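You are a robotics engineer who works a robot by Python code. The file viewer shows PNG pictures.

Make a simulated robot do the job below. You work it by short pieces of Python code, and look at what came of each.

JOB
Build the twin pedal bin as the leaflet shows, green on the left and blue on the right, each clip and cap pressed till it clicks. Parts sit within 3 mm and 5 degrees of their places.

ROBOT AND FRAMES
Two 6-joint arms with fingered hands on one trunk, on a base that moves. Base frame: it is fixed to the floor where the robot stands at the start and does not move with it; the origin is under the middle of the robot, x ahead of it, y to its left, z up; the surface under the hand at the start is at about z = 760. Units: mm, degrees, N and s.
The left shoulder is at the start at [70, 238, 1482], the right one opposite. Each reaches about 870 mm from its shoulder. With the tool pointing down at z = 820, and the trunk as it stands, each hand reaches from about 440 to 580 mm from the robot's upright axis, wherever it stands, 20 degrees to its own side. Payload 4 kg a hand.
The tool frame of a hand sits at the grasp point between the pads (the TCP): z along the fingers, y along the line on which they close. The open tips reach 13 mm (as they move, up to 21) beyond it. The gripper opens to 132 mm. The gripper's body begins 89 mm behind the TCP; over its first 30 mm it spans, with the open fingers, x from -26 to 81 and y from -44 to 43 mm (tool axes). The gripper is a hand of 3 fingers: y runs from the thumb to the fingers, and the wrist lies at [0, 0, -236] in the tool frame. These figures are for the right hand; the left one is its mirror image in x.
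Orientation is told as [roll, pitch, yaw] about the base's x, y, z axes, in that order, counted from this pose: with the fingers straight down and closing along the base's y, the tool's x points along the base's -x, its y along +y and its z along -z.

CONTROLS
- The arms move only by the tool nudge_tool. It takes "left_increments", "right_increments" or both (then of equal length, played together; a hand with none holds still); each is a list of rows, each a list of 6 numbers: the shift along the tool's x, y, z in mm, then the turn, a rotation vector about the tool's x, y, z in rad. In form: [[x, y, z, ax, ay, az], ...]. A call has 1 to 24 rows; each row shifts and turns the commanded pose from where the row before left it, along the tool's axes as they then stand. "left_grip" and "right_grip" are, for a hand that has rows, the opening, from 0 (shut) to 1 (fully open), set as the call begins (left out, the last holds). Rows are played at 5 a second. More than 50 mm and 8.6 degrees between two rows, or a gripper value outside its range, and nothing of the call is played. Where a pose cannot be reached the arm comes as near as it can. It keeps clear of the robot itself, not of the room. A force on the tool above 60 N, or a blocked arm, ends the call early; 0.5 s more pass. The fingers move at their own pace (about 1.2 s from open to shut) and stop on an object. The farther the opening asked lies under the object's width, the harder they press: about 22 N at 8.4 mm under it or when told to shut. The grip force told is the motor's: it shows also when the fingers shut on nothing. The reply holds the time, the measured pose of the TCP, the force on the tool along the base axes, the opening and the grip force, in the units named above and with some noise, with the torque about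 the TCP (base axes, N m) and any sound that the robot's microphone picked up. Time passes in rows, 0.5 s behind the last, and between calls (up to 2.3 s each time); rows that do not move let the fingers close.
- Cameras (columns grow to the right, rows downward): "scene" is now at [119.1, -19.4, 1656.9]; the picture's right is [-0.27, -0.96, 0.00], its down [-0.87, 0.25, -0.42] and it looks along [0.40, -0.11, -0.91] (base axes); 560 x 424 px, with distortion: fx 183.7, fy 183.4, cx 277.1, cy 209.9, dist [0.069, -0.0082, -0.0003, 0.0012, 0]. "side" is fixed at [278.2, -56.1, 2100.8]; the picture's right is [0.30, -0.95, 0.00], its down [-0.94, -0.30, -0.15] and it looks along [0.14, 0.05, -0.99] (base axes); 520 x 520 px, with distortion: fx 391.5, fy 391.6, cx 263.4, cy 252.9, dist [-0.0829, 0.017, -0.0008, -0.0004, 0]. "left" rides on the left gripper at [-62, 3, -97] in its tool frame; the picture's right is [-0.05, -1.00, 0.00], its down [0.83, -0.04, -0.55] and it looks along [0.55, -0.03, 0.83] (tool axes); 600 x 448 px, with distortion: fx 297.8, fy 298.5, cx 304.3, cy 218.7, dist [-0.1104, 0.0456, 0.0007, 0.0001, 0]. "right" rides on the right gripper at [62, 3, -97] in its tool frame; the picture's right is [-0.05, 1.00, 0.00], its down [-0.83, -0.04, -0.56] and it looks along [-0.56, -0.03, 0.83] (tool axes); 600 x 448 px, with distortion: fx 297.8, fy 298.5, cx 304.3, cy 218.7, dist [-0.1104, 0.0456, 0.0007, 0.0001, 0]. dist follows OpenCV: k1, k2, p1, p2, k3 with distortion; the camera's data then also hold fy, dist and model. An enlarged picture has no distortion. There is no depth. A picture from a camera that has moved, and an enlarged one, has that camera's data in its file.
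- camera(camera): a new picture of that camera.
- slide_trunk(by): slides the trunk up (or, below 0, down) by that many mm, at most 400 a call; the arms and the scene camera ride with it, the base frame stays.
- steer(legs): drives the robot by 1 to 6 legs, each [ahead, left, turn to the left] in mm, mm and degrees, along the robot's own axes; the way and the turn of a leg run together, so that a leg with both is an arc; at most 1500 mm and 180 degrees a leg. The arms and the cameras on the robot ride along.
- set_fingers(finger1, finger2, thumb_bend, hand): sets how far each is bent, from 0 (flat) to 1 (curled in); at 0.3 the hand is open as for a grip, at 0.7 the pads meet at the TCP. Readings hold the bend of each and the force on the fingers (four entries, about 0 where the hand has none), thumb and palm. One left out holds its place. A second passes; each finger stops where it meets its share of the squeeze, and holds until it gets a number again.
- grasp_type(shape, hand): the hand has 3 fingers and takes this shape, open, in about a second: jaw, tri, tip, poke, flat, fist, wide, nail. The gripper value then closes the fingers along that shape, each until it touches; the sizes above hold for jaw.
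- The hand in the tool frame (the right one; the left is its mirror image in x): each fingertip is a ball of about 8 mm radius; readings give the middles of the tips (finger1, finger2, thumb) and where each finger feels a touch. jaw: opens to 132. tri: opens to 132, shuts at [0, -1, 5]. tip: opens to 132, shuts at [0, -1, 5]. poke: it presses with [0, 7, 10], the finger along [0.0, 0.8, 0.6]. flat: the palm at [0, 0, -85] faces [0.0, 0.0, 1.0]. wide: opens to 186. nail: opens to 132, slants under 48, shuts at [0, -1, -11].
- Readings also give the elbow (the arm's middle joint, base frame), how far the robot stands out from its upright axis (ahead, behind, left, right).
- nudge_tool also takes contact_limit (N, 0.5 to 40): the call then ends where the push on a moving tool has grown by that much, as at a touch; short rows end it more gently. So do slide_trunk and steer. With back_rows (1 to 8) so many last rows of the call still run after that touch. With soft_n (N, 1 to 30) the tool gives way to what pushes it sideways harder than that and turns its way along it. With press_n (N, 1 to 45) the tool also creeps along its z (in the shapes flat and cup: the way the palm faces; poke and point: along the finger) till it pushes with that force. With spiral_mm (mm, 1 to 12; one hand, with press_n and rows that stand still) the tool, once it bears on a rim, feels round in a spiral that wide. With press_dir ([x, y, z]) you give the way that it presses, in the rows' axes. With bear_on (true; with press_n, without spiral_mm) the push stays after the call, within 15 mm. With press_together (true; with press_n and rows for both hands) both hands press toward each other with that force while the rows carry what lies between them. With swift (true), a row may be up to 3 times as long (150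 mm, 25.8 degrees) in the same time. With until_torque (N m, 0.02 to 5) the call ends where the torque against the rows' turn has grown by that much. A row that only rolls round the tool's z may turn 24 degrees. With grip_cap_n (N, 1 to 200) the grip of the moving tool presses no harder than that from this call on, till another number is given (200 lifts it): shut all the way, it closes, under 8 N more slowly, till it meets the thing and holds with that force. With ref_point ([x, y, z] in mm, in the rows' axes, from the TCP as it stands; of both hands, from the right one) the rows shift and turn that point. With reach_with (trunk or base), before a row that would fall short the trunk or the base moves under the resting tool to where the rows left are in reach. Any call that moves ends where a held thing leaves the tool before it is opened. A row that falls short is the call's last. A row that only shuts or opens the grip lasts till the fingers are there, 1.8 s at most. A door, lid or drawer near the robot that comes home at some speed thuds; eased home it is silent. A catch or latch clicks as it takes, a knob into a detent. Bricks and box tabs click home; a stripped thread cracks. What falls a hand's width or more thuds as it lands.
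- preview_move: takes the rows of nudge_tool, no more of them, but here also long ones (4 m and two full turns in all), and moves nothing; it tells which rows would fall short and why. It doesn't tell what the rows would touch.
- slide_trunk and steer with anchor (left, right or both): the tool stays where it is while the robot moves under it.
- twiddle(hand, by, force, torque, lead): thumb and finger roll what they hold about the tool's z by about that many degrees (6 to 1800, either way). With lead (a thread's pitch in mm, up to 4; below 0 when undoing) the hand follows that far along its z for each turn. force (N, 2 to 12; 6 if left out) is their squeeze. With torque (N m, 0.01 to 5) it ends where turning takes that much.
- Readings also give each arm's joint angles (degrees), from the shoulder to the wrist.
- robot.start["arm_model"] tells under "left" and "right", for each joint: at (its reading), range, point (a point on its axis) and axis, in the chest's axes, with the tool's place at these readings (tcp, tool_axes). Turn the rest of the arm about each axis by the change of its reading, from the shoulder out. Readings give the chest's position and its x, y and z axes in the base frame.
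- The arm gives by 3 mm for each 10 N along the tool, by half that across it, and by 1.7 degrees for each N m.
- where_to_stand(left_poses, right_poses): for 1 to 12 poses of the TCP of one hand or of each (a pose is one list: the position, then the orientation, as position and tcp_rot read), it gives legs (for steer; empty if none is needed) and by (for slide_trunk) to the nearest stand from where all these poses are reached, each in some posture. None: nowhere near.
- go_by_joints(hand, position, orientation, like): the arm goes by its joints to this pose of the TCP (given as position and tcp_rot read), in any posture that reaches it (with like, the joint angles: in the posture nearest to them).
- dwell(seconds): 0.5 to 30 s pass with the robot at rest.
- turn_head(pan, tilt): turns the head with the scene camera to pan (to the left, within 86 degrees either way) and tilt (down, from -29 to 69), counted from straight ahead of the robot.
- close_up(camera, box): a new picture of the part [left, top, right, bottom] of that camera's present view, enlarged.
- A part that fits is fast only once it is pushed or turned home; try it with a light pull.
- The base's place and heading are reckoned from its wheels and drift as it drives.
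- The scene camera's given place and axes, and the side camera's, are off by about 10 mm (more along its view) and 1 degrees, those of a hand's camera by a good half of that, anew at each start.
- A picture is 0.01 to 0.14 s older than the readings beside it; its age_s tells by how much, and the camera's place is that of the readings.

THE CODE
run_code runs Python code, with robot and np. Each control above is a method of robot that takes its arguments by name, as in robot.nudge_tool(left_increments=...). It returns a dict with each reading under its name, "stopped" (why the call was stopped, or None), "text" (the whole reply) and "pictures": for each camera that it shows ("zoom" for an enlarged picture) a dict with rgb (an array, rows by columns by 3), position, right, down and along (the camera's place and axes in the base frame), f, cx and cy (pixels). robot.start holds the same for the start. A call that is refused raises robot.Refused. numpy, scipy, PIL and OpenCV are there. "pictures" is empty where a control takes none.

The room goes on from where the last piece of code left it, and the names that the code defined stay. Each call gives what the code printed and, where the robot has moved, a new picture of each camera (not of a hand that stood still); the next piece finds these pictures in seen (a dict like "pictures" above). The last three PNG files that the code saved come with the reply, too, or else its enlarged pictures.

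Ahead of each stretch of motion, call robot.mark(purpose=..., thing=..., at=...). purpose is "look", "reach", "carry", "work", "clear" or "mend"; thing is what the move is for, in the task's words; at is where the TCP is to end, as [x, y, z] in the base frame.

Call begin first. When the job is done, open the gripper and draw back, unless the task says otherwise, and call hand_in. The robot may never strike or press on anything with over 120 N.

Request:
begin()

```text
The code runs in /workdir/runs/start0.
time: 0.0
left_position: [598.5, 135.5, 1108.6]
left_tcp_rot: [0.0, 0.1, 0.0]
left_force: [0.6, 0.3, -0.8]
left_moment: [-0.02, 0.01, -0.02]
left_gripper_width: 131.9
left_grasp_force: 0.0
left_shape: jaw
left_bend: [0.3, 0.3, 0.3]
left_finger forces: [0.0, 0.1, 0.0, 0.0, 0.0, 0.0]
left_fingertips: [[-12.2, 74.1, 4.6], [11.9, 74.2, 4.6], [-0.3, -74.4, 3.4]]
left_joint angles: [39.6, -13.2, 0.0, 71.4, -10.9, -111.3, 94.5]
left_elbow: [292.4, 165.6, 1260.8]
right_position: [516.8, -342.5, 1079.6]
right_tcp_rot: [0.0, 0.1, -0.1]
right_force: [0.3, -0.1, -0.4]
right_moment: [-0.03, -0.02, 0.01]
right_gripper_width: 131.6
right_grasp_force: 0.1
right_shape: jaw
right_bend: [0.3, 0.3, 0.3]
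right_finger forces: [0.0, 0.0, 0.1, 0.1, 0.1, 0.0]
right_fingertips: [[11.9, 74.3, 5.0], [-12.2, 73.5, 4.7], [-0.6, -75.1, 4.4]]
right_joint angles: [22.8, 18.0, 0.0, 92.0, 18.2, -114.6, -89.3]
right_elbow: [217.0, -336.3, 1209.0]
trunk travel left (down, up): [-927.0, 13.0]
robot x, y, heading: [-2.9, -2.5, 0.0]
stands out: [686.0, 235.0, 303.0, 429.0]
chest position: [5.5, -1.0, 1480.8]
chest axes: [[1.0, 0.0, -0.003], [0.0, 1.0, 0.0007], [0.003, -0.0007, 1.0]]
head pan, tilt: [-15.9, 65.3]
at 0 s; pictures: scene, right, left, side
```

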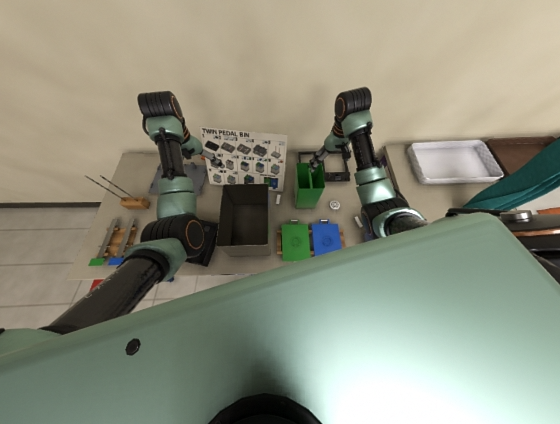

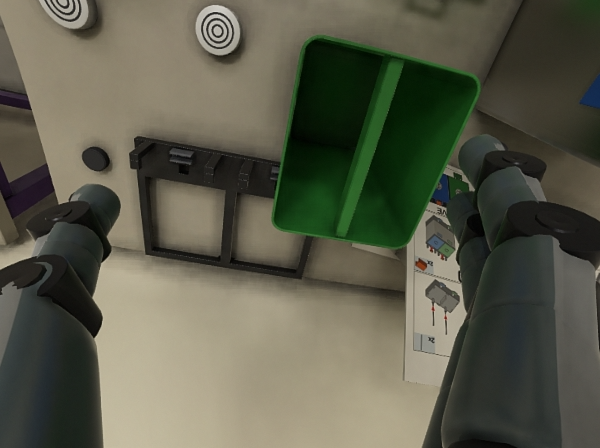

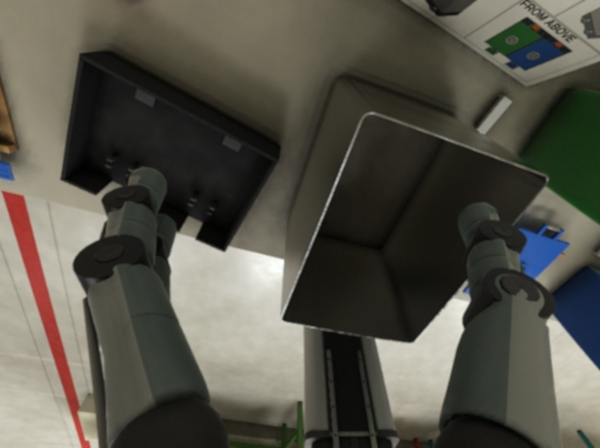

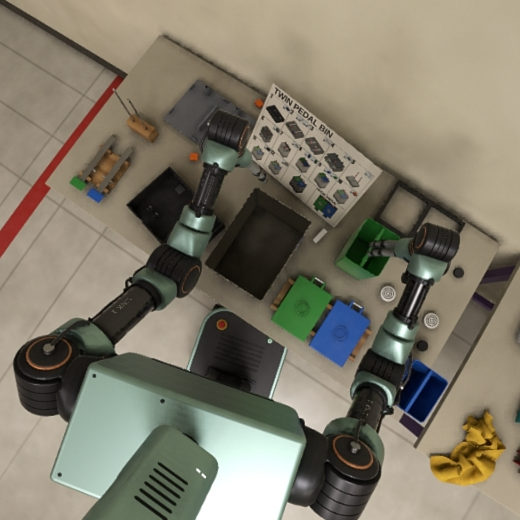

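```python
from PIL import Image
import cv2
print(robot.start.keys())
for k,v in robot.start['pictures'].items():
    print(k, {a:(b if a!='rgb' else b.shape) for a,b in v.items()})
r=robot.close_up(camera='side', box=[245,75,395,225])
r2=robot.close_up(camera='scene', box=[195,120,295,195])
print(r['text'])
print(r['pictures']['zoom']['rgb'].shape)
```

```text
dict_keys(['stopped', 'text', 'time', 'left_position', 'left_tcp_rot', 'left_force', 'left_moment', 'left_gripper_width', 'left_grasp_force', 'left_shape', 'left_bend', 'left_finger forces', 'left_fingertips', 'left_joint angles', 'left_elbow', 'right_position', 'right_tcp_rot', 'right_force', 'right_moment', 'right_gripper_width', 'right_grasp_force', 'right_shape', 'right_bend', 'right_finger forces', 'right_fingertips', 'right_joint angles', 'right_elbow', 'trunk travel left (down, up)', 'robot x, y, heading', 'stands out', 'chest position', 'chest axes', 'head pan, tilt', 'pictures', 'arm_model'])
scene {'position': array([ 119.1,  -19.4, 1656.9]), 'right': array([-2.741e-01, -9.617e-01,  1.000e-04]), 'down': array([-0.8748,  0.2493, -0.4153]), 'along': array([ 0.3994, -0.114 , -0.9097]), 'f': 183.7, 'cx': 277.1, 'cy': 209.9, 'fy': 183.4, 'dist': array([ 0.069 , -0.0082, -0.0003,  0.0012,  0.    ]), 'model': 'radial', 'age_s': 0.044, 'rgb': (424, 560, 3)}
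right {'position': array([ 456.2, -340.2, 1177.4]), 'right': array([0.0515, 0.9987, 0.001 ]), 'down': array([ 0.8317, -0.0435,  0.5535]), 'along': array([ 0.5529, -0.0276, -0.8328]), 'f': 297.8, 'cx': 304.3, 'cy': 218.7, 'fy': 298.5, 'dist': array([-1.104e-01,  4.560e-02,  7.000e-04,  1.000e-04,  0.000e+00]), 'model': 'radial', 'age_s': 0.032, 'rgb': (448, 600, 3)}
left {'position': array([ 661.4,  137. , 1205.6]), 'right': array([ 5.150e-02, -9.986e-01,  1.000e-04]), 'down': array([-0.8294, -0.0426,  0.5571]), 'along': array([-0.5563, -0.0288, -0.8305]), 'f': 297.8, 'cx': 304.3, 'cy': 218.7, 'fy': 298.5, 'dist': array([-1.104e-01,  4.560e-02,  7.000e-04,  1.000e-04,  0.000e+00]), 'model': 'radial', 'age_s': 0.042, 'rgb': (448, 600, 3)}
side {'position': array([ 278.2,  -56.1, 2100.8]), 'right': array([ 0.3012, -0.9536,  0.    ]), 'down': array([-0.9427, -0.2978, -0.1505]), 'along': array([ 0.1435,  0.0453, -0.9886]), 'f': 391.5, 'cx': 263.4, 'cy': 252.9, 'fy': 391.6, 'dist': array([-0.0829,  0.017 , -0.0008, -0.0004,  0.    ]), 'model': 'radial', 'age_s': 0.088, 'rgb': (520, 520, 3)}
3.37 times; it has an f, cx and cy of its own
(520, 520, 3)
at 0 s; pictures: 002_zoom.png, 003_zoom.png
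```

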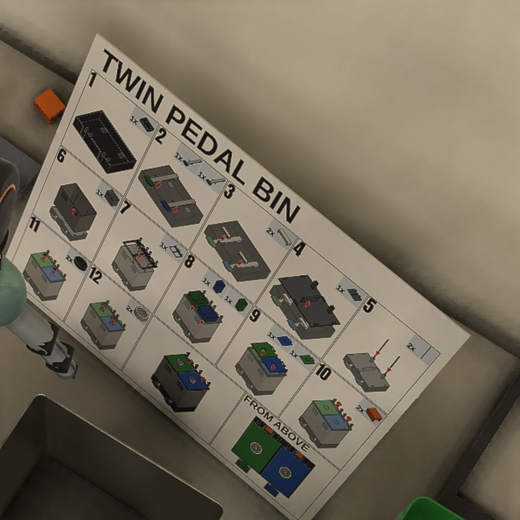

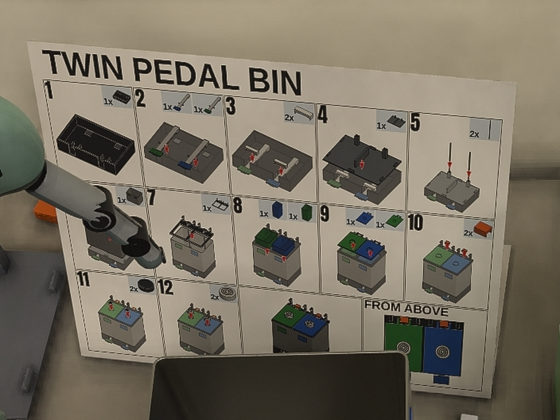

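```python
import os
def zoom(cam, box):
    r=robot.close_up(camera=cam, box=box)
    return r['pictures']['zoom']
def save(a,name,scale=1):
    im=Image.fromarray(a.astype(np.uint8))
    if scale!=1: im=im.resize((int(im.width*scale),int(im.height*scale)),Image.LANCZOS)
    im.save(name)
z1=zoom('scene',[200,130,250,168])
z2=zoom('scene',[240,132,290,170])
z3=zoom('scene',[205,152,255,190])
z4=zoom('scene',[240,153,290,191])
print(z1['rgb'].shape,z1['f'])
save(np.vstack([np.hstack([z1['rgb'],z2['rgb']]),np.hstack([z3['rgb'],z4['rgb']])]),'a.png',1.5)
```

```text
(420, 560, 3) 2052.3
at 0 s; pictures: a.png
```

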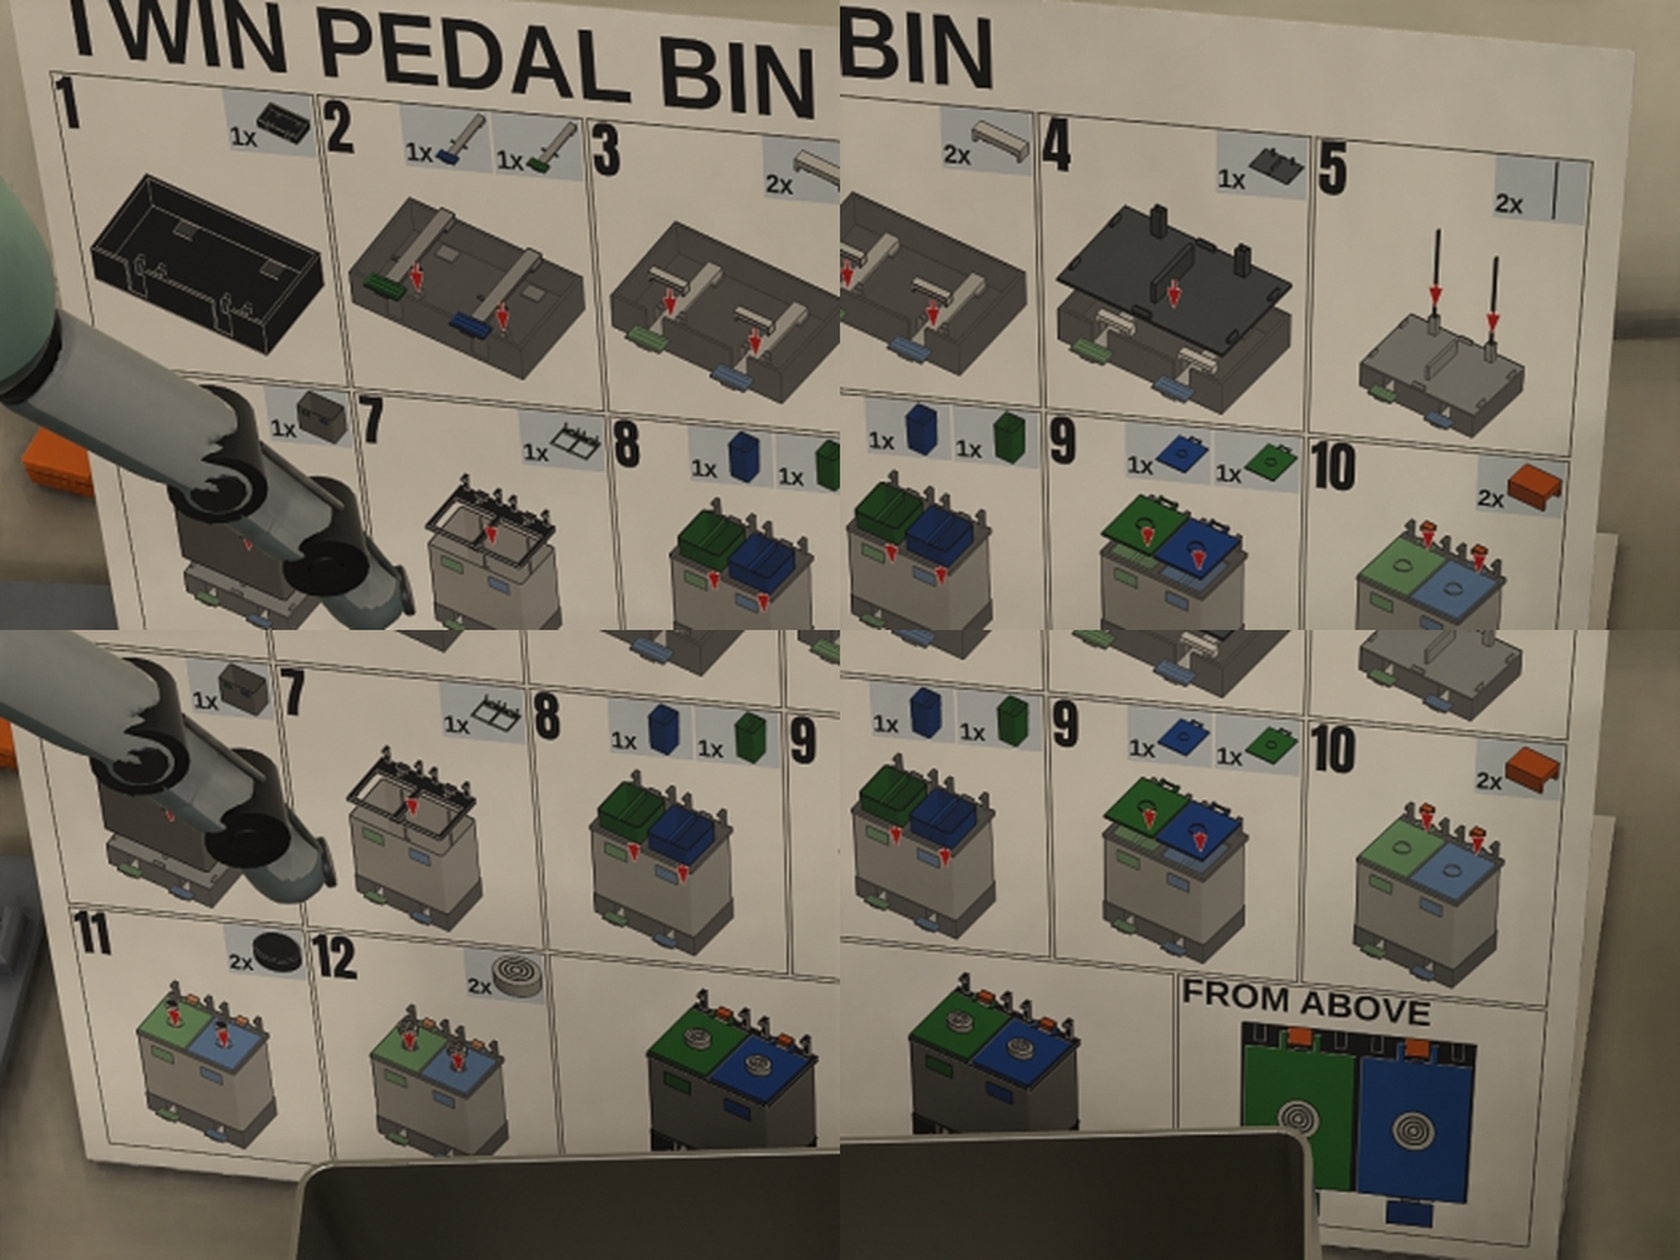

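```python
def grid(zs,n=2):
    rows=[np.hstack([z['rgb'] for z in zs[i:i+n]]) for i in range(0,len(zs),n)]
    return np.vstack(rows)
zs=[zoom('side',b) for b in ([255,90,325,160],[300,115,370,185],[245,135,315,205],[290,160,360,230])]
save(grid(zs),'a.png',1.6)
zs=[zoom('side',b) for b in ([60,125,145,210],[100,80,185,165],[160,70,250,160],[120,160,210,250])]
save(grid(zs),'b.png',1.6)
zs=[zoom('side',b) for b in ([200,180,330,310],[268,265,378,375],[370,170,480,280],[370,330,470,430])]
save(grid(zs),'c.png',1.6)
```

```text
at 0 s; pictures: a.png, b.png, c.png
```

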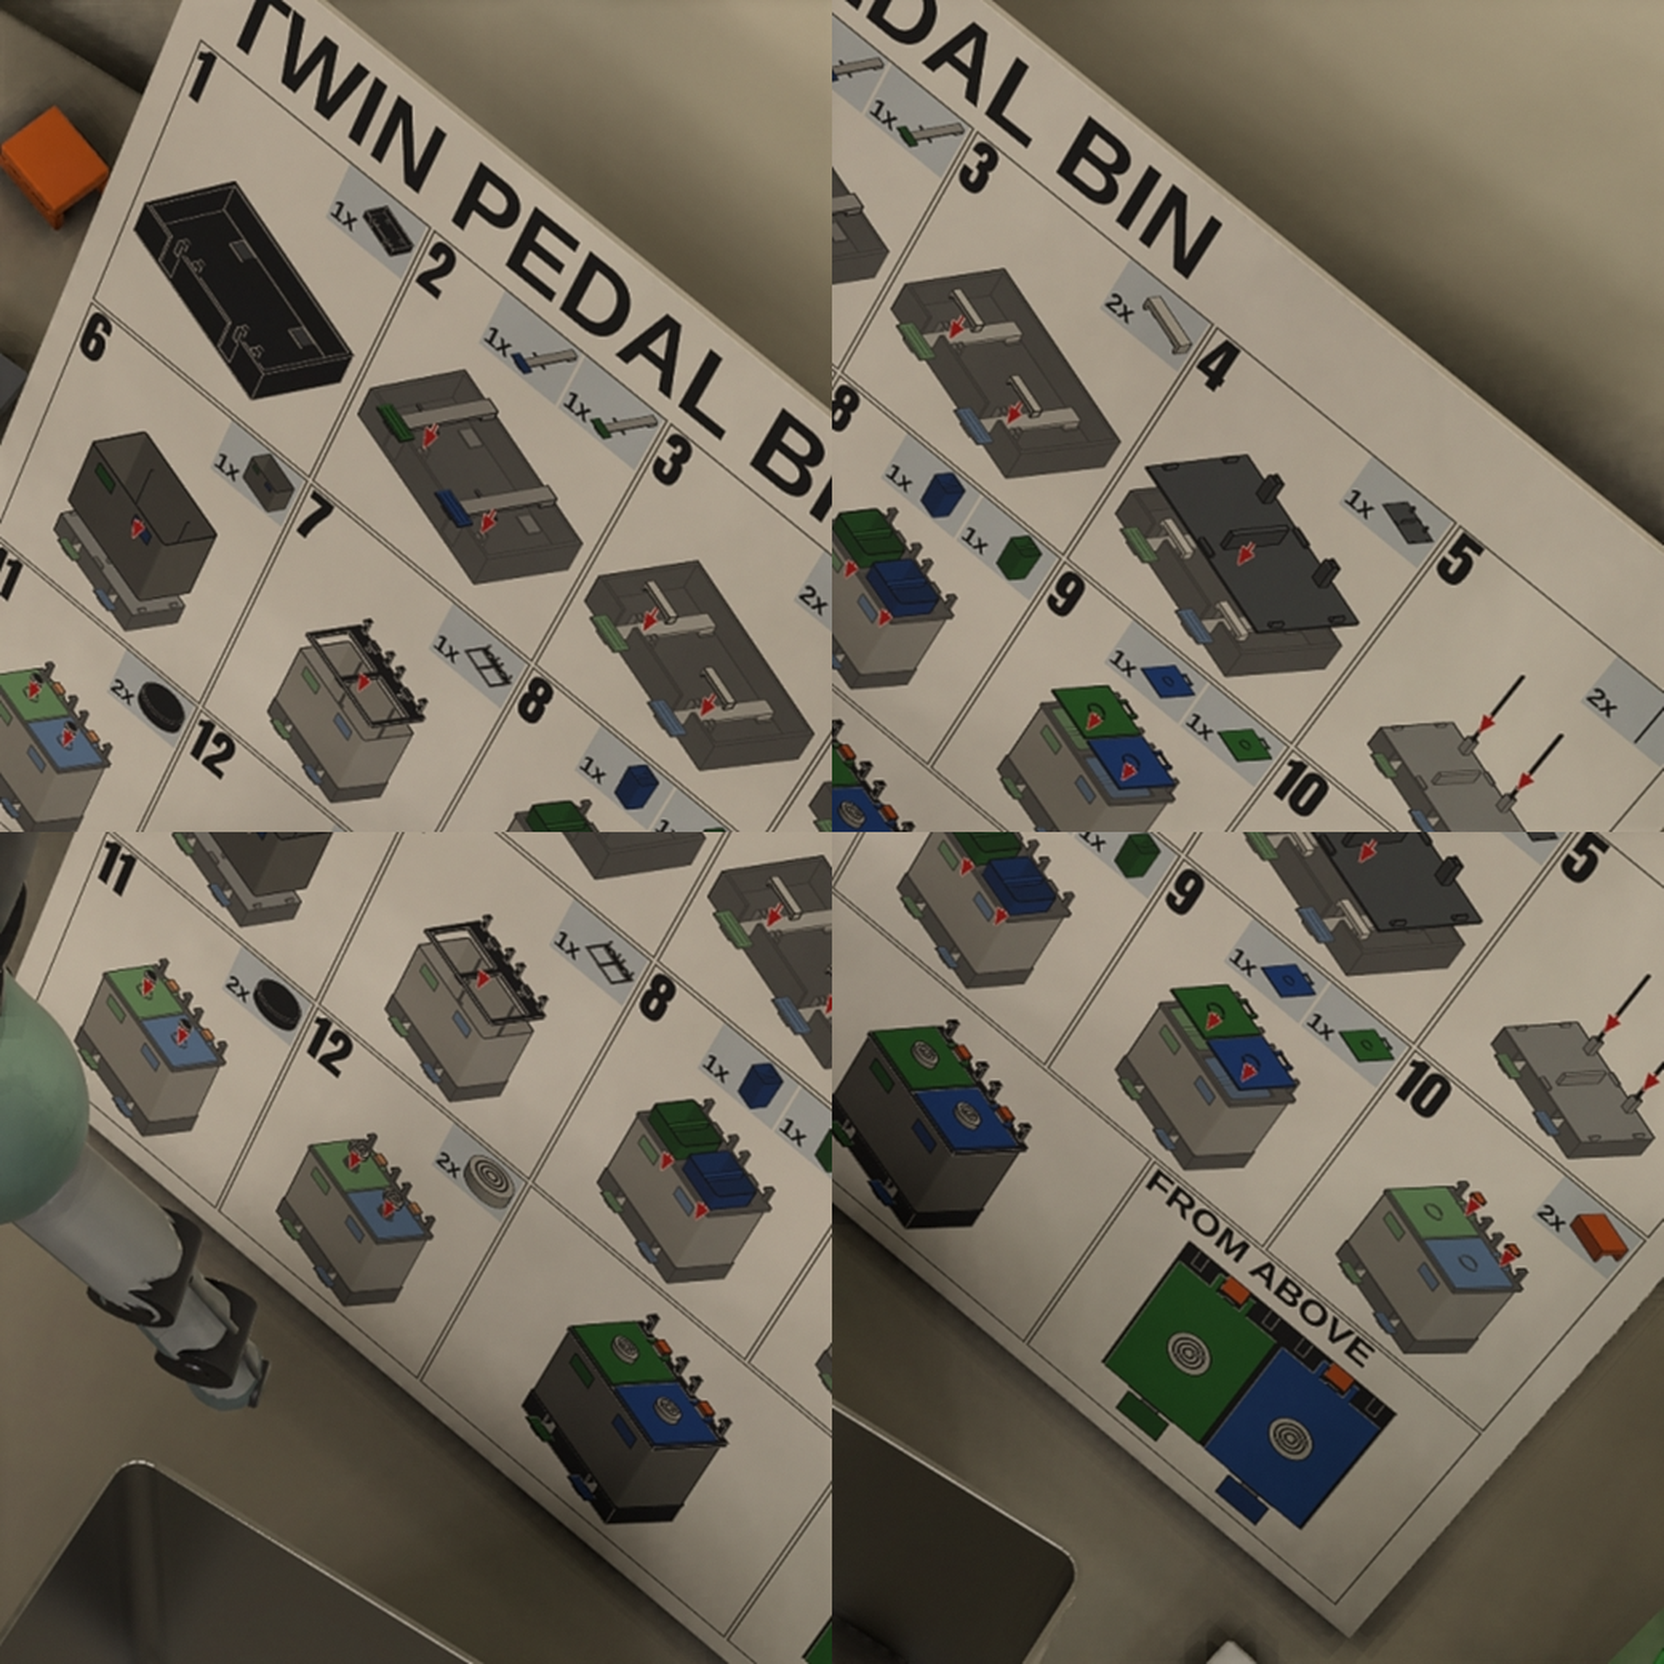

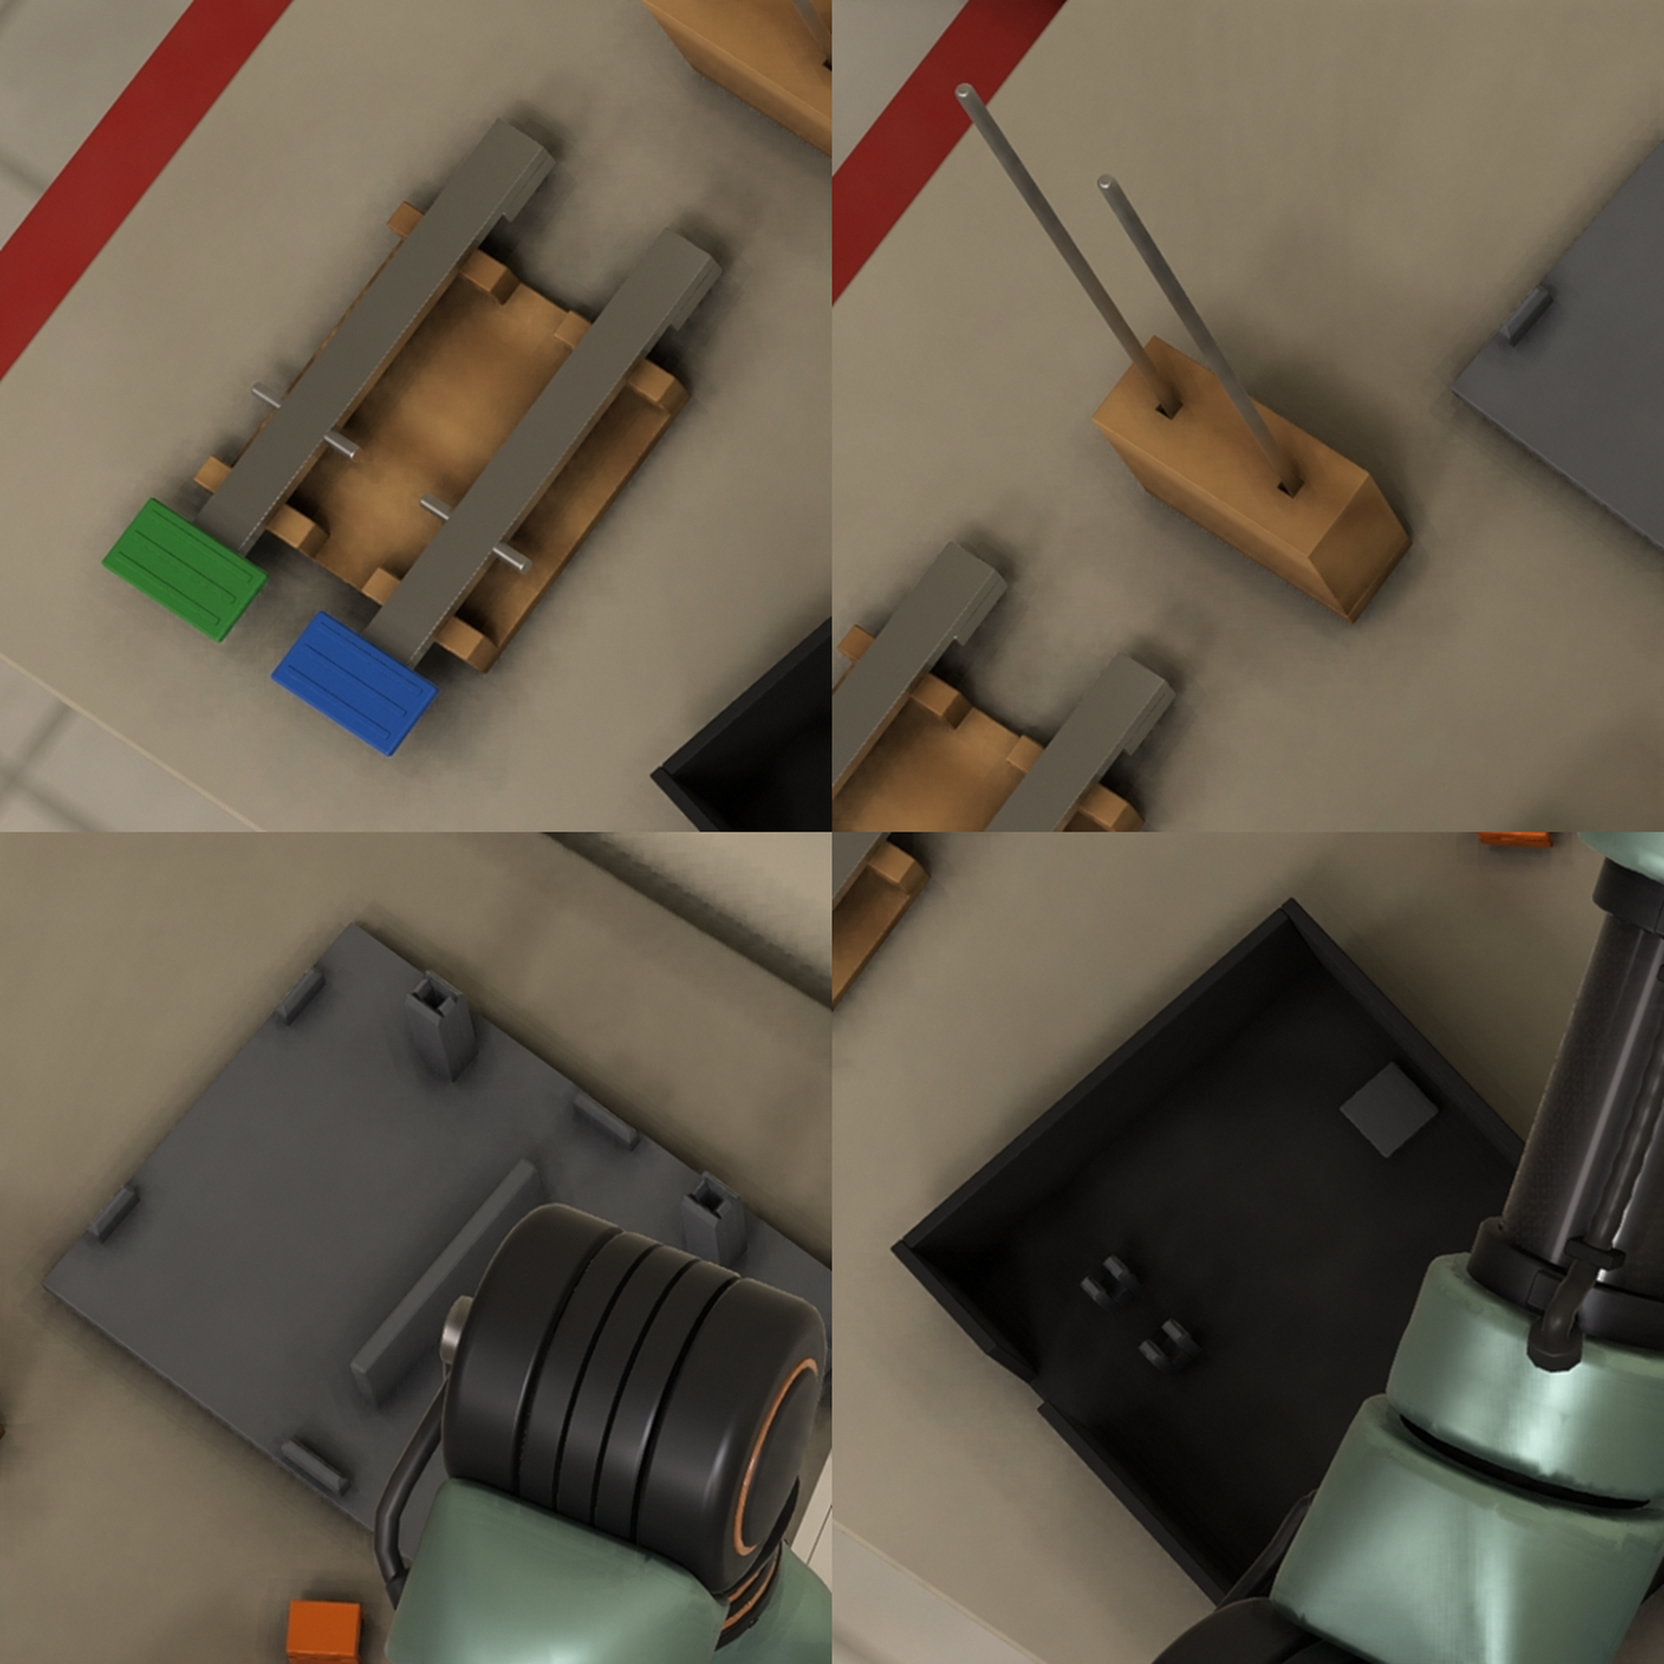

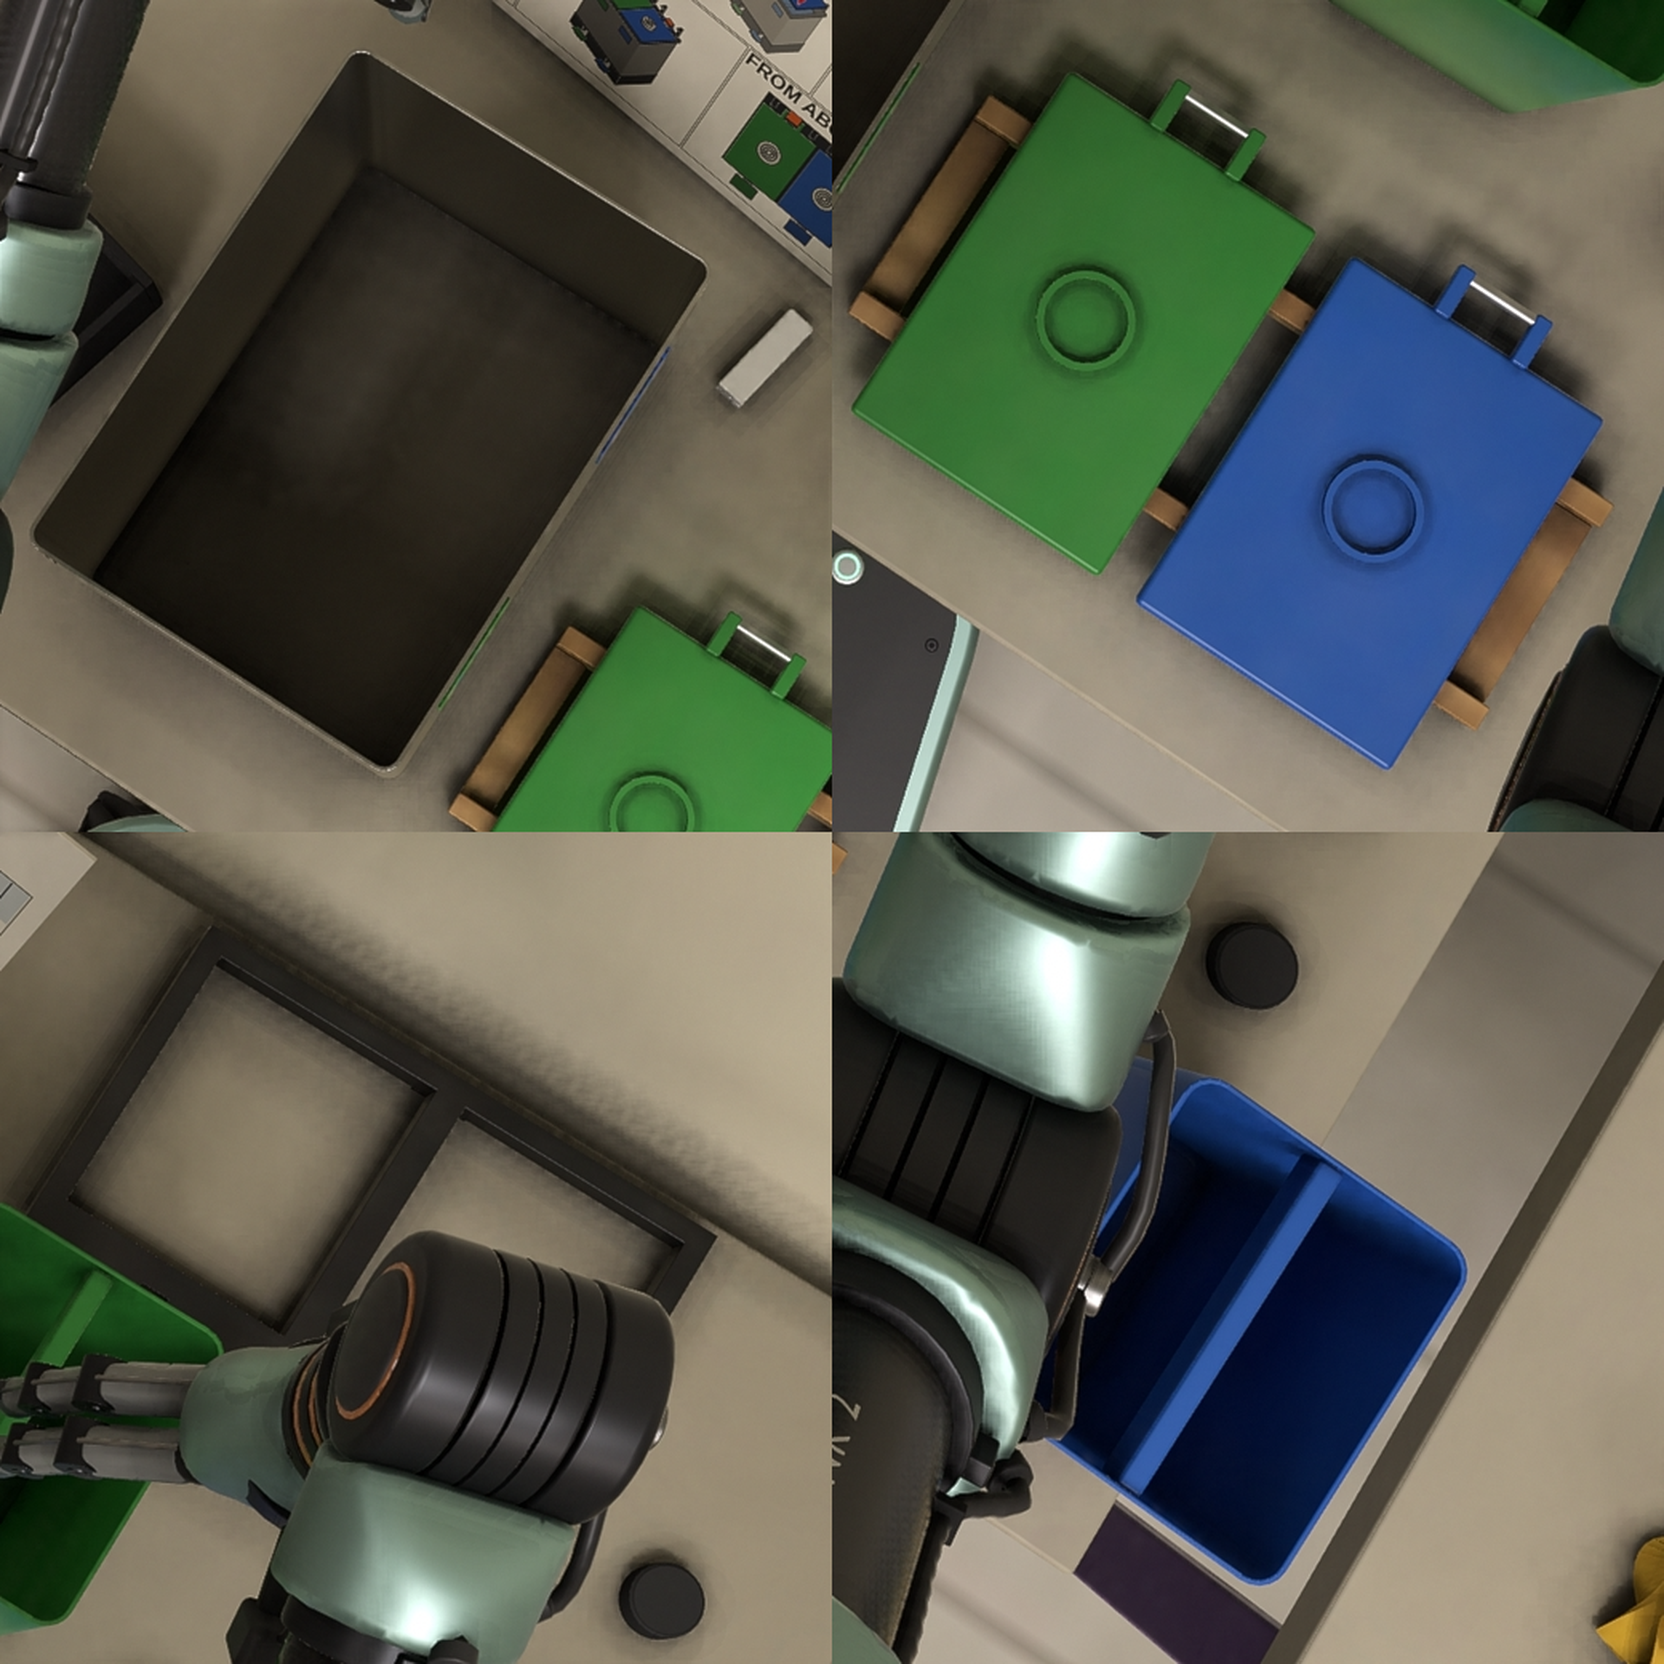

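```python
from scipy.spatial.transform import Rotation as Rot
from PIL import ImageDraw
np.set_printoptions(precision=2,suppress=True,linewidth=160)
def Rc(c):
    R=np.array([c['right'],c['down'],c['along']],float)
    u,s,vt=np.linalg.svd(R); return u@vt
def Kc(c): return np.array([[c['f'],0,c['cx']],[0,c.get('fy',c['f']),c['cy']],[0,0,1.]])
def Dc(c):
    d=c.get('dist',None)
    return np.zeros(5) if d is None else np.array(d,float)
def ray(c,uv):
    p=cv2.undistortPointsIter(np.array([[uv]],float),Kc(c),Dc(c),None,None,(3,50,1e-9))[0,0]
    d=Rc(c).T@np.array([p[0],p[1],1.]); return d/np.linalg.norm(d)
def onz(c,uv,z):
    d=ray(c,uv); o=np.array(c['position'],float); return o+d*(z-o[2])/d[2]
def proj(c,P):
    P=np.atleast_2d(np.array(P,float))
    q=(P-c['position'])@Rc(c).T
    x=q[:,0]/q[:,2]; y=q[:,1]/q[:,2]
    k1,k2,p1,p2,k3=Dc(c); r2=x*x+y*y; s=1+k1*r2+k2*r2*r2+k3*r2**3
    xd=x*s+2*p1*x*y+p2*(r2+2*x*x); yd=y*s+p1*(r2+2*y*y)+2*p2*x*y
    K=Kc(c)
    uv=np.stack([K[0,0]*xd+K[0,2],K[1,1]*yd+K[1,2]],1)
    uv[q[:,2]<=0]=-1e4
    return uv
def tri(obs):
    A=np.zeros((3,3));b=np.zeros(3)
    for c,uv in obs:
        d=ray(c,uv);M=np.eye(3)-np.outer(d,d);A+=M;b+=M@c['position']
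    P=np.linalg.solve(A,b)
    return P,[float(np.linalg.norm(np.cross(P-c['position'],ray(c,uv)))) for c,uv in obs]
def gam(a,g=0.6):
    return (255*(a/255.)**g).astype(np.uint8)
def ortho(c,z,xr,yr,s=1.,step=50,g=1.,lines=True):
    # picture: up = +x, left = +y
    xs=np.arange(xr[1],xr[0],-1/s); ys=np.arange(yr[1],yr[0],-1/s)
    X,Y=np.meshgrid(xs,ys,indexing='ij')
    uv=proj(c,np.stack([X.ravel(),Y.ravel(),np.full(X.size,z)],1)).astype(np.float32)
    im=cv2.remap(c['rgb'],uv[:,0].reshape(X.shape),uv[:,1].reshape(X.shape),cv2.INTER_CUBIC)
    if g!=1: im=gam(im,g)
    im=Image.fromarray(im); d=ImageDraw.Draw(im,'RGBA')
    for x in range(int(np.ceil(xr[0]/step)*step),int(xr[1])+1,step):
        r=(xr[1]-x)*s
        d.line([(0,r),(im.width if lines else 8,r)],fill=(255,255,0,70 if lines else 255)); d.text((2,r+1),str(x),fill=(255,255,0))
    for y in range(int(np.ceil(yr[0]/step)*step),int(yr[1])+1,step):
        cc=(yr[1]-y)*s
        d.line([(cc,0),(cc,im.height if lines else 8)],fill=(255,255,0,70 if lines else 255)); d.text((cc+2,2),str(y),fill=(255,255,0))
    return np.array(im)
S0=robot.start['pictures']
zz=zoom('side',[40,10,510,480])
save(ortho(zz,760,(0,1100),(-850,850),1.0,100),'a.png')
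print({k:v for k,v in zz.items() if k!='rgb'})
print(robot.start['arm_model'])
```

```text
{'position': array([ 278.2,  -56.1, 2100.8]), 'right': array([ 0.3 , -0.95,  0.  ]), 'down': array([-0.94, -0.3 , -0.15]), 'along': array([ 0.14,  0.05, -0.99]), 'f': 407.7, 'cx': 246.2, 'cy': 268.5, 'age_s': 0.088}
{'left': {'at': [39.55, -13.23, 0.0, 71.43, -10.93, -111.28, 94.5], 'range': [[-66.0, 170.0], [-23.0, 147.0], [0.0, 0.0], [2.0, 144.0], [-164.0, 164.0], [-115.0, 115.0], [-172.0, 172.0]], 'point': [[65.5, 168.9, 0.5], [65.5, 238.7, 0.5], [125.4, 216.7, -71.5], [288.0, 165.2, -220.3], [391.9, 151.4, -210.6], [590.8, 135.8, -131.7], [591.0, 135.7, -186.7]], 'axis': [[0.0, -1.0, 0.0007], [0.7691, 0.0005, 0.6391], [0.0, 0.0, 0.0], [-0.1463, -0.9733, 0.1768], [-0.9272, 0.0726, -0.3675], [-0.0783, -0.9969, 0.0004], [-0.0049, 0.0008, 1.0]], 'slides': [False, False, False, False, False, False, False], 'tcp': [591.9, 135.6, -368.1], 'tool_axes': [[-1.0, -0.0002, -0.0049], [-0.0002, 1.0, -0.0008], [0.0049, -0.0008, -1.0]]}, 'right': {'at': [22.79, 17.97, 0.0, 92.0, 18.24, -114.58, -89.33], 'range': [[-66.0, 170.0], [-23.0, 147.0], [0.0, 0.0], [2.0, 144.0], [-164.0, 164.0], [-115.0, 115.0], [-172.0, 172.0]], 'point': [[65.5, -166.8, 0.8], [65.5, -236.6, 0.8], [101.2, -266.3, -83.4], [212.0, -335.7, -268.2], [315.7, -343.8, -251.5], [510.3, -341.5, -161.3], [510.6, -341.5, -216.3]], 'axis': [[0.0, -1.0, 0.0007], [-0.9207, -0.0003, -0.3902], [0.0, 0.0, 0.0], [-0.1204, -0.951, 0.2848], [0.9072, 0.0111, 0.4205], [0.0118, -0.9999, 0.0008], [0.005, -0.0008, -1.0]], 'slides': [False, False, False, False, False, False, False], 'tcp': [511.5, -341.7, -397.7], 'tool_axes': [[-1.0, -0.0001, -0.005], [-0.0001, 1.0, -0.0008], [0.005, -0.0008, -1.0]]}}
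at 0 s; pictures: a.png
```

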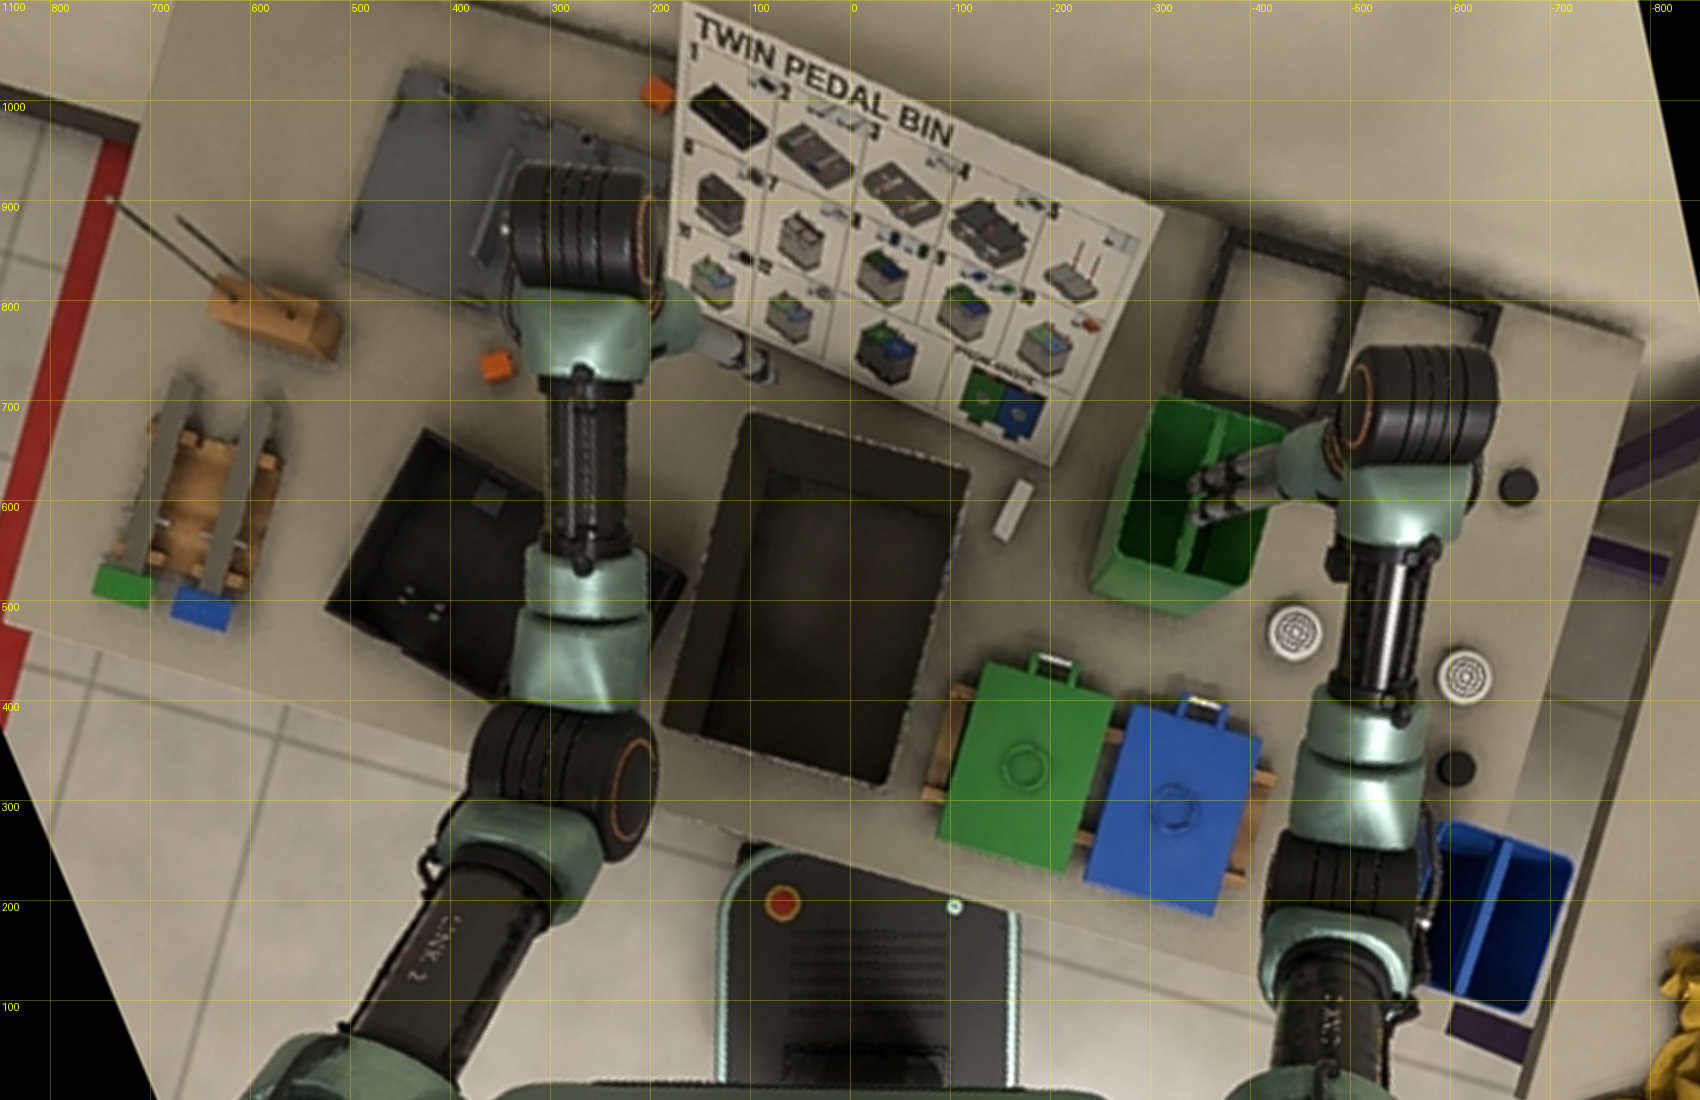

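```python
zl=zoom('left',[50,40,300,260]); 
zl2=zoom('left',[85,130,235,240])
zr=zoom('right',[110,120,330,290]); zr2=zoom('right',[120,125,290,200])
zr3=zoom('right',[320,200,440,290])
save(np.hstack([gam(zl['rgb'],0.5),gam(zl2['rgb'],0.5)]) if zl['rgb'].shape[0]==zl2['rgb'].shape[0] else gam(zl['rgb'],.5),'a.png',1.6)
def hs(ims):
    h=max(i.shape[0] for i in ims)
    return np.hstack([np.pad(i,((0,h-i.shape[0]),(0,0),(0,0))) for i in ims])
def vs(ims):
    w=max(i.shape[1] for i in ims)
    return np.vstack([np.pad(i,((0,0),(0,w-i.shape[1]),(0,0))) for i in ims])
save(hs([gam(zl['rgb'],0.5),gam(zl2['rgb'],0.5)]),'a.png',1.6)
save(vs([hs([gam(zr['rgb'],0.6),gam(zr2['rgb'],0.6)]),gam(zr3['rgb'],0.8)]),'b.png',1.6)
```

```text
at 0 s; pictures: a.png, b.png
```

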